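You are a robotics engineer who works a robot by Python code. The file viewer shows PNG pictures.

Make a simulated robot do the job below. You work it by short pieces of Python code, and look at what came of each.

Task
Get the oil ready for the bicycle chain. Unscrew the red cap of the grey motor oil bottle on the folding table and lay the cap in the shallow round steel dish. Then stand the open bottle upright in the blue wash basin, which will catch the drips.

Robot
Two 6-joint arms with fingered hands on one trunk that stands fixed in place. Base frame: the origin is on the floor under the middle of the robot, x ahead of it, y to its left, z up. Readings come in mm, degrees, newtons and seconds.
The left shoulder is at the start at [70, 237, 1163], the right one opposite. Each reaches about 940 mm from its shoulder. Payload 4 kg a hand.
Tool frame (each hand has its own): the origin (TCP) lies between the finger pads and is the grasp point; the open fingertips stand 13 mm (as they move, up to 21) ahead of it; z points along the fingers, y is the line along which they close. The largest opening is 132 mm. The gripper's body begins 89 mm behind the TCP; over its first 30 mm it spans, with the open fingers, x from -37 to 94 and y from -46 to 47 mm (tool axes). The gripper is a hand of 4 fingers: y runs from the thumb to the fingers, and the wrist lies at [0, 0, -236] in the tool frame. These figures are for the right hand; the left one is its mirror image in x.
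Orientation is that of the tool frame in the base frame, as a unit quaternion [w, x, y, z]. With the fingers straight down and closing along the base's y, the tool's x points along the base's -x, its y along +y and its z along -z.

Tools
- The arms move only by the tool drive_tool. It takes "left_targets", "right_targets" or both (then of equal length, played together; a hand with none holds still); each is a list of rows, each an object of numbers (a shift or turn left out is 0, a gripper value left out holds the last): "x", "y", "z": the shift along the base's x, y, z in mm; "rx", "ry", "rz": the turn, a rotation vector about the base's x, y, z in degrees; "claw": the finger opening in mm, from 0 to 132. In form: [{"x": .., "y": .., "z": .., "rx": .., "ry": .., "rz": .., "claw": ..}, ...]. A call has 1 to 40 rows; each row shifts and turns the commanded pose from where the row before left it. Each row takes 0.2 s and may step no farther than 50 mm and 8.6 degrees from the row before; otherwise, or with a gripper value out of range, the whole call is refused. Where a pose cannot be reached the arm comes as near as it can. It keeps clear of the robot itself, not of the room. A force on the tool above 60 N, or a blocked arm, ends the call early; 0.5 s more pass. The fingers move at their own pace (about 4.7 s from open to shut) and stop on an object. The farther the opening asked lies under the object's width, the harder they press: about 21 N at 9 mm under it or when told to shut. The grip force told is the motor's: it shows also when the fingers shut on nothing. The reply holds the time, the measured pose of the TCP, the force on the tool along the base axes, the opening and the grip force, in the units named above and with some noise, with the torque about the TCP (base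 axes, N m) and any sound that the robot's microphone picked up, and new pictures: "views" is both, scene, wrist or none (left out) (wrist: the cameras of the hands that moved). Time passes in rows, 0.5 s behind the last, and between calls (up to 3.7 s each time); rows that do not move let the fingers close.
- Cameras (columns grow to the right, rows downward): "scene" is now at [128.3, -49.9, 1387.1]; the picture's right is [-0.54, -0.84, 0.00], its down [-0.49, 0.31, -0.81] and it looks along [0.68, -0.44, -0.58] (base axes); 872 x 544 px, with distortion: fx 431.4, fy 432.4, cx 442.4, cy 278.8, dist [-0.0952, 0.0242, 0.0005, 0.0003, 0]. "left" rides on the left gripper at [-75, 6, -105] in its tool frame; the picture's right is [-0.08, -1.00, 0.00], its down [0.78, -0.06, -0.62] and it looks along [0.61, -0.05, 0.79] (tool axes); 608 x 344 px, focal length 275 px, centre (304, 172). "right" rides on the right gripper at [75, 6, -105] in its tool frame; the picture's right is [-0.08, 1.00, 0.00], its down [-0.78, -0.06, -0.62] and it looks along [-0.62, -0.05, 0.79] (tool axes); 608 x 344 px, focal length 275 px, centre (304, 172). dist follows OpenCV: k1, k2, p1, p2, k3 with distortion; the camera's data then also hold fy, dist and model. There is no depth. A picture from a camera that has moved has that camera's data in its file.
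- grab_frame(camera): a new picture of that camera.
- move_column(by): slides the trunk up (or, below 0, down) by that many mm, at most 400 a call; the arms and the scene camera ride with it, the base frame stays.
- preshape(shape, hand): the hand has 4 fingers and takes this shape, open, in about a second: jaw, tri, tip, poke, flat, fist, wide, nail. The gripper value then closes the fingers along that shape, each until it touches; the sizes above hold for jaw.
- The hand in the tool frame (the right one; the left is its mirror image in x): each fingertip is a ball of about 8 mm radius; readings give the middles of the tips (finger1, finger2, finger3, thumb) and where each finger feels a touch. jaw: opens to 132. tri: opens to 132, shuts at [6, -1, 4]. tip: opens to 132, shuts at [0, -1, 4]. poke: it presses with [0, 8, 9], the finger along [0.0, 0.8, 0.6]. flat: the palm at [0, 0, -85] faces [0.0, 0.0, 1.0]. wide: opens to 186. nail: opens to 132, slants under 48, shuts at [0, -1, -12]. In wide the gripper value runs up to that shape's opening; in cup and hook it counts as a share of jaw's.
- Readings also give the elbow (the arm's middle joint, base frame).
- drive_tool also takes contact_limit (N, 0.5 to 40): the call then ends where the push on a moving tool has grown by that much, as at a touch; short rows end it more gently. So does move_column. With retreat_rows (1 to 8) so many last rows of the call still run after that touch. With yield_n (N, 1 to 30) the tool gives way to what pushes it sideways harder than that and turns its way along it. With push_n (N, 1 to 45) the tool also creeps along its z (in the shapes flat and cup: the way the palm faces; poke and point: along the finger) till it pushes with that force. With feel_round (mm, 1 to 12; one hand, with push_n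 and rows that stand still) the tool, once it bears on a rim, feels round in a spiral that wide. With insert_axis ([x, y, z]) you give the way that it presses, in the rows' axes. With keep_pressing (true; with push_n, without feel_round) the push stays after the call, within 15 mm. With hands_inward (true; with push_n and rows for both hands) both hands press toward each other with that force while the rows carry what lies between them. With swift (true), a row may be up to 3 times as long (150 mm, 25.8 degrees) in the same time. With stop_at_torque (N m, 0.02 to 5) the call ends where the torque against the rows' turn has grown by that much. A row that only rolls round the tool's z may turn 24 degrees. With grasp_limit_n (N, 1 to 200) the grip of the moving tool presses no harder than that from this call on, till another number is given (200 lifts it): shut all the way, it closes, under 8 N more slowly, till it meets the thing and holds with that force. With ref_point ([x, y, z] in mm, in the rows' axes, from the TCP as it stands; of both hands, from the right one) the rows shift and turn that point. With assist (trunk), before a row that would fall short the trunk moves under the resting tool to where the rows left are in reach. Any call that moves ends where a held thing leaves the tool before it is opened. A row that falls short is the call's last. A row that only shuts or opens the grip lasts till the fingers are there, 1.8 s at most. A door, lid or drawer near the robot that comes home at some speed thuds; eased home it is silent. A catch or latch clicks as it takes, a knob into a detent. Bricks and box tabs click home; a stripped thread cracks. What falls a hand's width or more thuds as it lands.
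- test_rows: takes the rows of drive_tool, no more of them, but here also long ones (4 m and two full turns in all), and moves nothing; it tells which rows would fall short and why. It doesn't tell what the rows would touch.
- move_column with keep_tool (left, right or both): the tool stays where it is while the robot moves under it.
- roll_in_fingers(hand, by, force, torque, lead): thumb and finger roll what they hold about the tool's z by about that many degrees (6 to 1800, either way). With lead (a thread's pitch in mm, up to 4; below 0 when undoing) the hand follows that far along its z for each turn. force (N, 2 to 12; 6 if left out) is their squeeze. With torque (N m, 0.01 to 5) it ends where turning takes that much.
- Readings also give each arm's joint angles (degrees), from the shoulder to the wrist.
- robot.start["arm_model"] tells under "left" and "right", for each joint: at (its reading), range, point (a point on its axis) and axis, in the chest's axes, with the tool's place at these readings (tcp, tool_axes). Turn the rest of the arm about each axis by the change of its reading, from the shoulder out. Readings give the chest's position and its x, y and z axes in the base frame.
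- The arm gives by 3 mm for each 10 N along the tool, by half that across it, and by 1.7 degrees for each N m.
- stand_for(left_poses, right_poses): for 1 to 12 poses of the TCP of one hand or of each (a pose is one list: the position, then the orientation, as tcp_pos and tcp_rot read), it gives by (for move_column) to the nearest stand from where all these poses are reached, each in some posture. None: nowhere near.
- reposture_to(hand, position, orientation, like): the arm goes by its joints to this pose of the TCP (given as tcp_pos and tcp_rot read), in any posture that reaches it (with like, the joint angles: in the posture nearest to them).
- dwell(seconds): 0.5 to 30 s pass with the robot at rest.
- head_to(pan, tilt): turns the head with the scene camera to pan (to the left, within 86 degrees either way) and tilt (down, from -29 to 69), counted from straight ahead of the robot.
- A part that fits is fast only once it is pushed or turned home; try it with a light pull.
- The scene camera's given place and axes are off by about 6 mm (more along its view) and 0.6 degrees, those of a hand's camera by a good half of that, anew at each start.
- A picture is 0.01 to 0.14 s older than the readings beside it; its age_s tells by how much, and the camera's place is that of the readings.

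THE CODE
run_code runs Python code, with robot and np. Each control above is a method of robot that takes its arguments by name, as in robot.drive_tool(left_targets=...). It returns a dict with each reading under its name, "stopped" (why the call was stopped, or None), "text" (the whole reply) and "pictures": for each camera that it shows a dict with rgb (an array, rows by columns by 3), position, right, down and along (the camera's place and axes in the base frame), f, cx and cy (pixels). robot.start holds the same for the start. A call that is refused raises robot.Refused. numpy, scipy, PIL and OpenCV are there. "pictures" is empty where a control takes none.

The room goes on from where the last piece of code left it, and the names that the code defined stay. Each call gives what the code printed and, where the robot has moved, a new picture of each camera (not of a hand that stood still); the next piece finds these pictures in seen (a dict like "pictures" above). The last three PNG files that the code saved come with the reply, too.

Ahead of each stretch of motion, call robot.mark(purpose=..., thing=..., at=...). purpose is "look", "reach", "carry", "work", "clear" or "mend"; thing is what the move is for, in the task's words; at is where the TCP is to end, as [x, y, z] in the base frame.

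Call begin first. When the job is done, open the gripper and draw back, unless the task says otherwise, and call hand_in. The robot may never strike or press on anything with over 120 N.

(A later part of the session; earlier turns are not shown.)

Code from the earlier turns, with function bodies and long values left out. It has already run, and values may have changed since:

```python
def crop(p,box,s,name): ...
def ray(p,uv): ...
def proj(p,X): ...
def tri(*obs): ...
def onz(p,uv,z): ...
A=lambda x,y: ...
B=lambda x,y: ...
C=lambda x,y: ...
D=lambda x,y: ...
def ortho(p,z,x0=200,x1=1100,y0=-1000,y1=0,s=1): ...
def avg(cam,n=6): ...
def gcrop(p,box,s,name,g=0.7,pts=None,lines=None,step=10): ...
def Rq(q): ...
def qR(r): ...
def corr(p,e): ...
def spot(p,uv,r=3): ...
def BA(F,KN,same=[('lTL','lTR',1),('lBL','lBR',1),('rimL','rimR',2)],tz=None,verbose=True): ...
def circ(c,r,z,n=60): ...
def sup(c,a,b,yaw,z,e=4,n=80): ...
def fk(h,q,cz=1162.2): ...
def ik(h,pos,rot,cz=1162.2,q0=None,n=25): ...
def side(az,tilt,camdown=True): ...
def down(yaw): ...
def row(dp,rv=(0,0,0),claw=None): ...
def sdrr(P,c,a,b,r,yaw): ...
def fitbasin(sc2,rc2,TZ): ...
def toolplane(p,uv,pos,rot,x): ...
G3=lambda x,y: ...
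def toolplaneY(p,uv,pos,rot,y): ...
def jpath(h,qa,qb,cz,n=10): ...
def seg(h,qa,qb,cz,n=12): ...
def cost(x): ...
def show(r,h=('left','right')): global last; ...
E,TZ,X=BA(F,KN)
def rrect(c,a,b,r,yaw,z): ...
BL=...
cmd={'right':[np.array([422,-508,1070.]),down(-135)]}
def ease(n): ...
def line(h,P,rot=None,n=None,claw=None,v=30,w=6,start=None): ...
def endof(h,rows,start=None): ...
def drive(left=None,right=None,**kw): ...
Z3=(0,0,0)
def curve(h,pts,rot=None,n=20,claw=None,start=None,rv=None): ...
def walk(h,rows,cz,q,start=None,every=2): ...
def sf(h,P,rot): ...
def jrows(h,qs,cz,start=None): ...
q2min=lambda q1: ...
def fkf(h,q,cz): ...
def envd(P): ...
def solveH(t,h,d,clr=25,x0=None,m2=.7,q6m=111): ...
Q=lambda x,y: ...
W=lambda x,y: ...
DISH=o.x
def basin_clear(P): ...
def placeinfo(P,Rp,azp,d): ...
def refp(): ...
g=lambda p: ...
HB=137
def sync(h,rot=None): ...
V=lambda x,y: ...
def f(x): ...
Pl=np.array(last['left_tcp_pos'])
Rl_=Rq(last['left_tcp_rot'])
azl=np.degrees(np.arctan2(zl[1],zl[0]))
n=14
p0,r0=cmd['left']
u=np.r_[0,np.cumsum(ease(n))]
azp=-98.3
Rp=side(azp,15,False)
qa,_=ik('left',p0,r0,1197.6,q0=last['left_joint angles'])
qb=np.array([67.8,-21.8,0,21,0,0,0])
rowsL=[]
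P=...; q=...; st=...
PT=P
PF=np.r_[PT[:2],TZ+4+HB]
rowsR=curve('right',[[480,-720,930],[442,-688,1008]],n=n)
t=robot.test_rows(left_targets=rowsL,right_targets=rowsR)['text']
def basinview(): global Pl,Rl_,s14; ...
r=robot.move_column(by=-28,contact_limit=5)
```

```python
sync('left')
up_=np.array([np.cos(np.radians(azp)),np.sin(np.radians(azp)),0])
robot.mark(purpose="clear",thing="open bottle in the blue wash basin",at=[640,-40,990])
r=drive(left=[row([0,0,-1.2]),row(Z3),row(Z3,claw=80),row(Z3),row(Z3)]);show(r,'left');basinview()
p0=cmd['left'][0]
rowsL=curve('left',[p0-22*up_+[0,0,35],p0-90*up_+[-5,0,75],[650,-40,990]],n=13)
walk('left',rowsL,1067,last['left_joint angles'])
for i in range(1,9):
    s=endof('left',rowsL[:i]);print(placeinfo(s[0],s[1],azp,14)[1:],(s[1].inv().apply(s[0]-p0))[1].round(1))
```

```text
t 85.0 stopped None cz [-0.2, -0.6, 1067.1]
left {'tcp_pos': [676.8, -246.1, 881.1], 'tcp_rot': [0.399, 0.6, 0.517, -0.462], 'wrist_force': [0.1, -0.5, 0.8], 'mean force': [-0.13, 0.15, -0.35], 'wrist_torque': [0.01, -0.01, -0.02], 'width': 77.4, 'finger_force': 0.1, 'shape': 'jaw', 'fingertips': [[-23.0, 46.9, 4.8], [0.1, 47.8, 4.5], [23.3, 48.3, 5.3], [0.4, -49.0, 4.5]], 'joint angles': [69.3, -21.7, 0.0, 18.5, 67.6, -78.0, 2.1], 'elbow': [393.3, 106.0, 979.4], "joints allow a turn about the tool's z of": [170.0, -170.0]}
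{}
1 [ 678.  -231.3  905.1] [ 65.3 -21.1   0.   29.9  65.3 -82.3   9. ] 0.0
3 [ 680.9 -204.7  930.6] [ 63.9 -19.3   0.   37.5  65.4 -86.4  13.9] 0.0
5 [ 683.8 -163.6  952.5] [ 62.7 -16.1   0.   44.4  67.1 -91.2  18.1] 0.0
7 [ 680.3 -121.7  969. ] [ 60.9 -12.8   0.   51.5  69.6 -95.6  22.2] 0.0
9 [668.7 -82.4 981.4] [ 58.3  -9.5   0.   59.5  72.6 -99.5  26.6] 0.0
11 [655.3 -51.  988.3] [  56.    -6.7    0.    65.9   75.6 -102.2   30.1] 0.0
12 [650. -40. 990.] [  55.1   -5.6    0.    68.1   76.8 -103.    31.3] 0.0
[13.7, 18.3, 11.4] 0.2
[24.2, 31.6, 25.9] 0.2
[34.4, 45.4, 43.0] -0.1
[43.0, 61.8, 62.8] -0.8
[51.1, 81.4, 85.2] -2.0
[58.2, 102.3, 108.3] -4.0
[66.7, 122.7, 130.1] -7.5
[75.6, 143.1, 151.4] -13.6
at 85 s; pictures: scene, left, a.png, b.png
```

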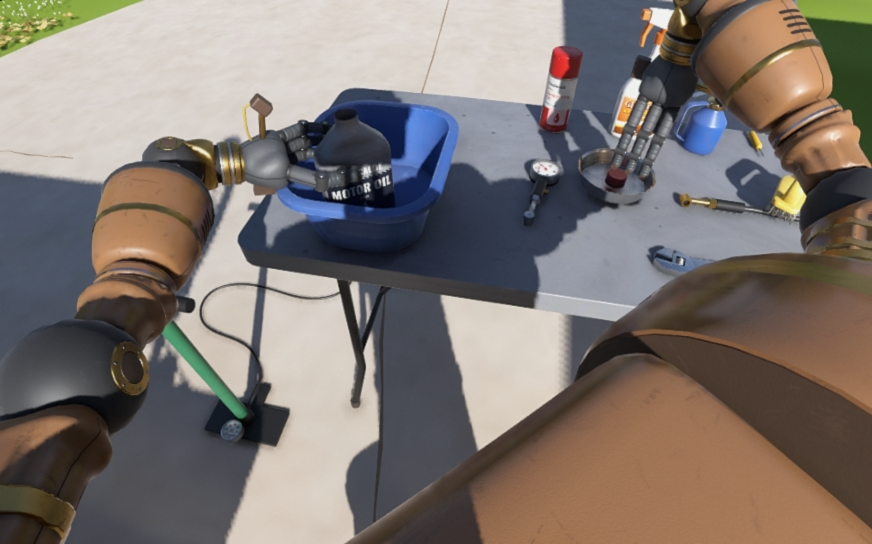

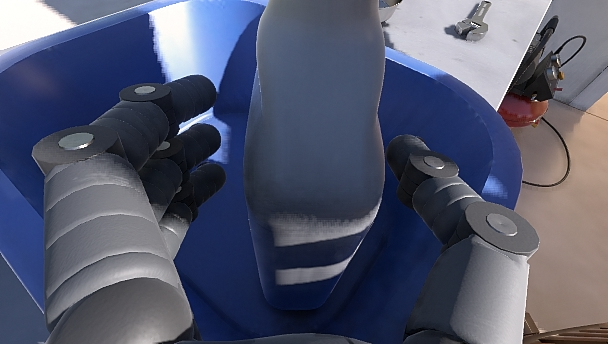

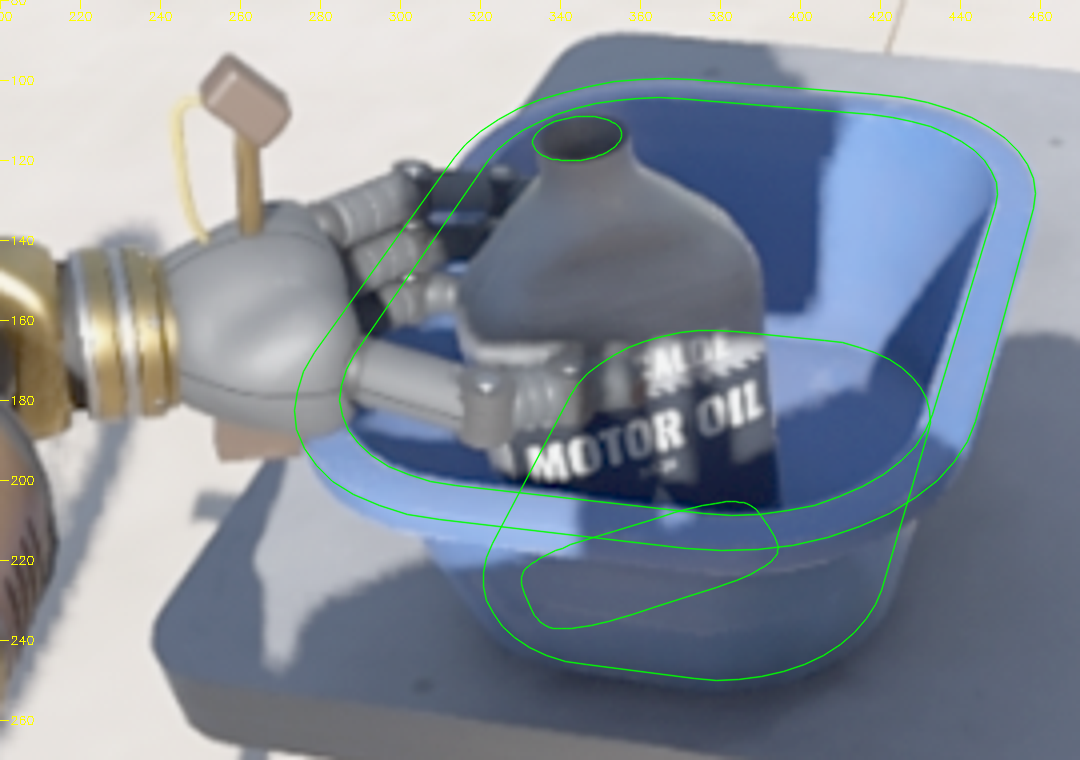

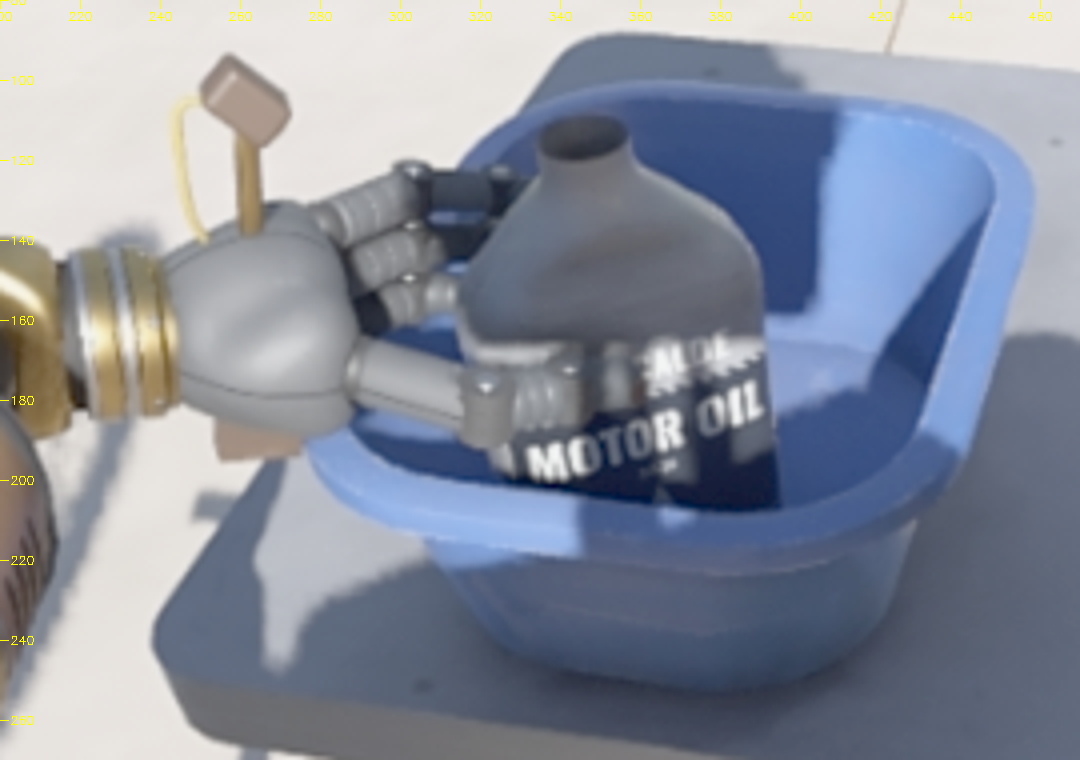

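```python
rowsL=curve('left',[p0-26*up_+[0,0,35],p0-90*up_+[-3,0,72],[665,-60,980]],n=11)
for i,d_ in enumerate(rowsL): d_['claw']=132 if i>0 else 86
t=robot.test_rows(left_targets=rowsL)['text'];print(t)
assert t.startswith('every row')
robot.mark(purpose="clear",thing="open bottle in the blue wash basin",at=[665,-60,980])
r=drive(left=rowsL);show(r)
sF=corr(avg('scene'),E[0]);lF=avg('left')
axF=np.array([675.9,-244.3,0])+14*up_-Rp.apply([0,1.5,0])
LB=[sup(axF,57,28,azp,748),circ(axF,16,955)]
gcrop(sF,(230,20,830,330),2,'a.png',g=.7,lines=LB+BL[:1]+[circ(DISH,DISH[3],DISH[2])],pts=[X['gauge']],step=50)
gcrop(lF,(120,0,500,300),3,'b.png',g=.55,step=50)
```

```text
every row is in reach
left fingertips at the last pose, as now bent (base frame): [[711.0, -79.0, 1001.0], [713.0, -73.0, 979.0], [714.0, -67.0, 957.0], [618.0, -58.0, 979.0]]
t 87.7 stopped None cz [-0.1, -0.5, 1067.1]
left {'tcp_pos': [665.8, -60.3, 979.2], 'tcp_rot': [0.399, 0.6, 0.517, -0.462], 'wrist_force': [-0.8, -1.1, -0.3], 'wrist_torque': [-0.04, -0.04, -0.02], 'width': 131.0, 'finger_force': 0.1, 'shape': 'jaw', 'fingertips': [[-22.5, 74.0, 4.6], [0.3, 73.6, 5.3], [22.6, 74.2, 4.7], [0.6, -74.5, 3.1]], 'joint angles': [57.3, -7.5, 0.0, 61.7, 74.3, -100.7, 27.4], 'elbow': [383.7, 190.8, 899.9], "joints allow a turn about the tool's z of": [200.0, -140.0]}
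right {'tcp_pos': [442.6, -687.0, 877.6], 'tcp_rot': [0.002, -0.174, 0.985, -0.001], 'wrist_force': [-0.4, -0.6, -0.9], 'wrist_torque': [-0.02, -0.04, -0.01], 'width': 132.0, 'finger_force': 0.1, 'shape': 'jaw', 'fingertips': [[22.7, 73.2, 6.4], [0.4, 73.6, 5.2], [-22.8, 74.4, 5.7], [-0.1, -75.7, 4.2]], 'joint angles': [25.0, 75.7, 0.0, 77.1, 70.4, -111.2, -123.5], 'elbow': [135.6, -586.5, 1001.0]}
{}
at 88 s; pictures: scene, left, a.png, b.png
```

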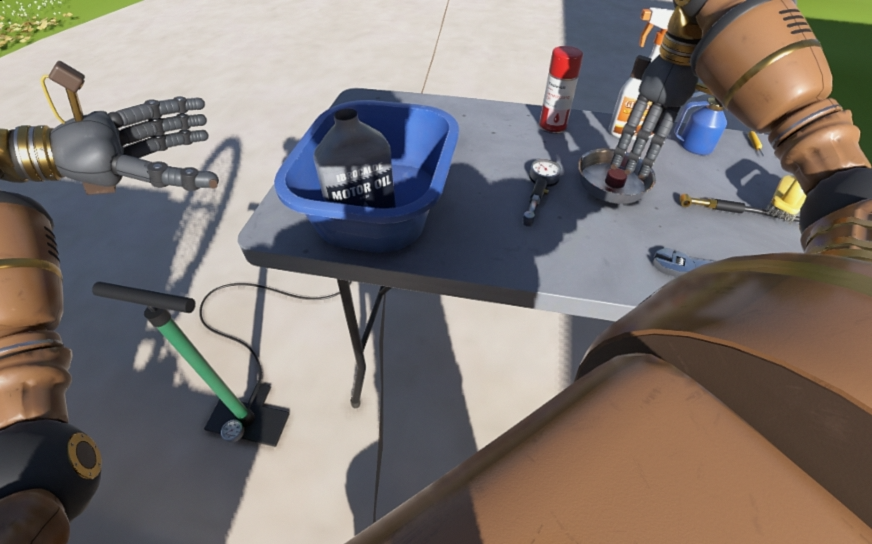

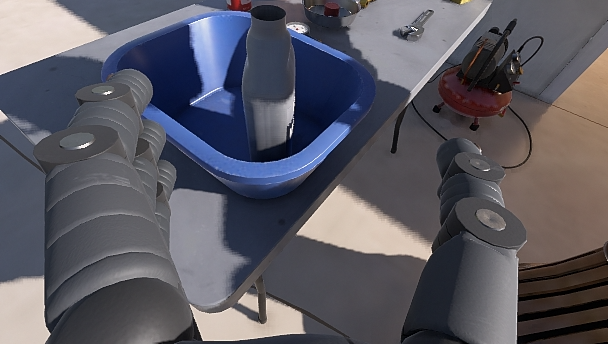

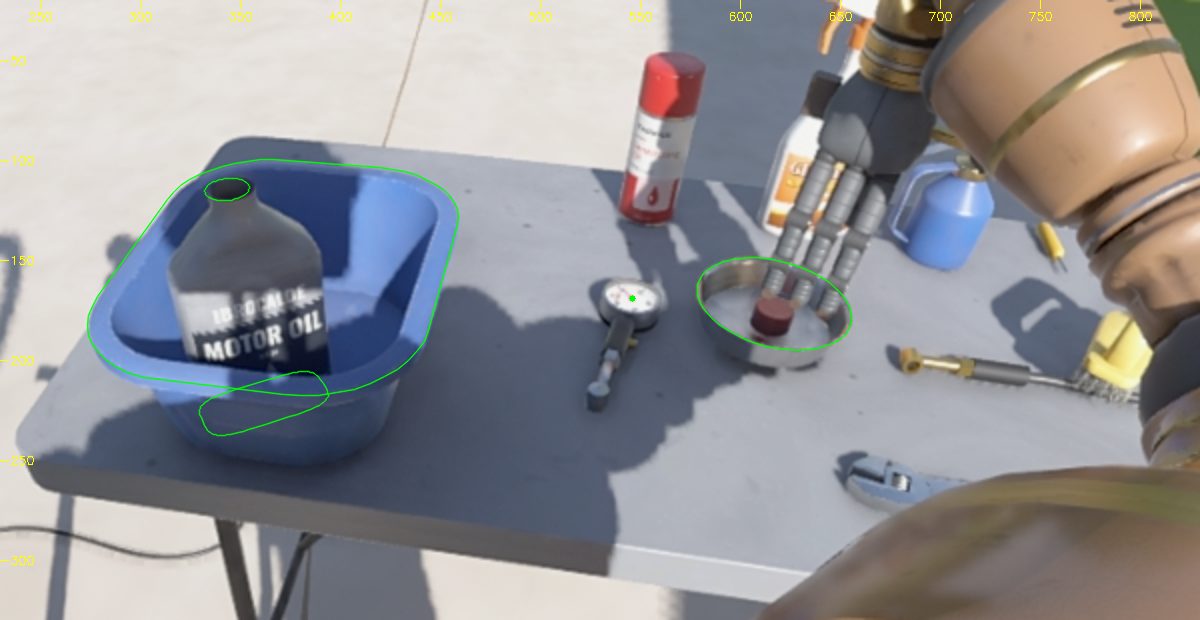

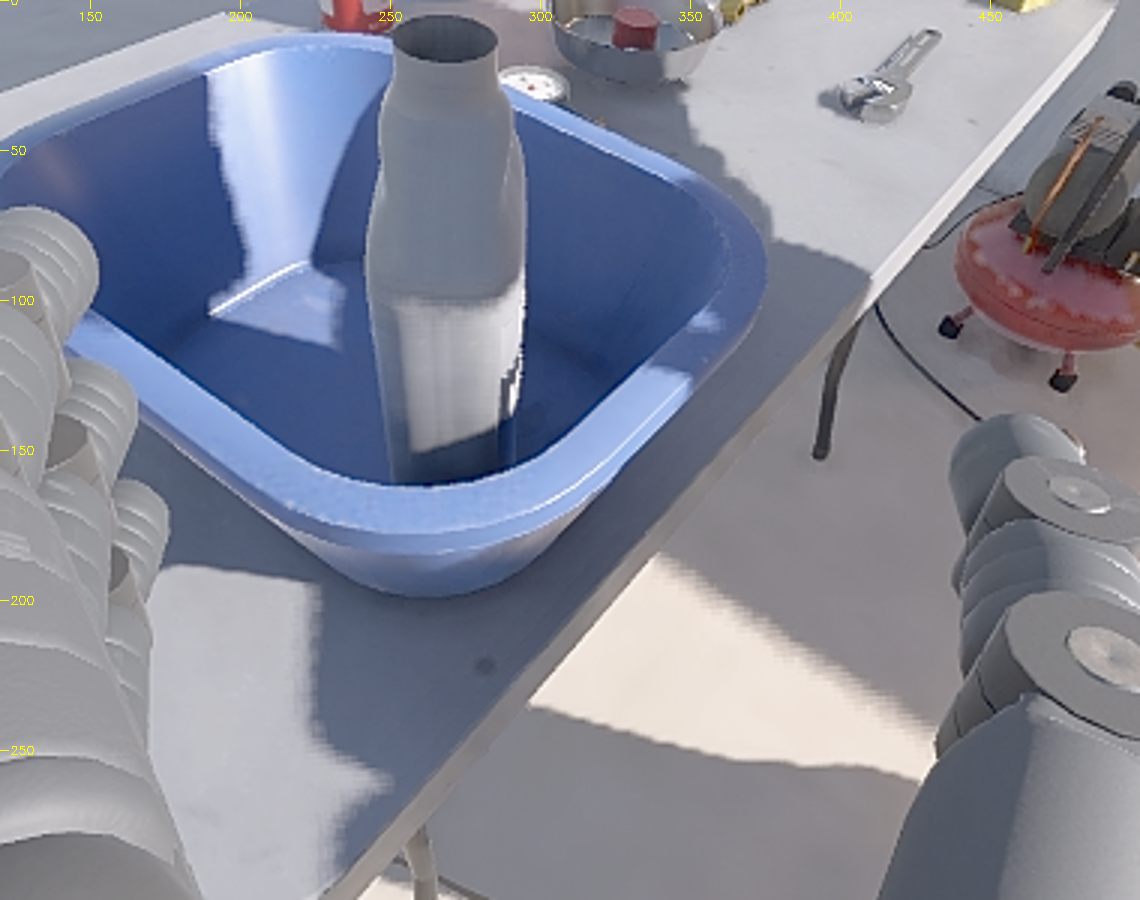

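Request:
hand_in()

```text
Handed in.
```

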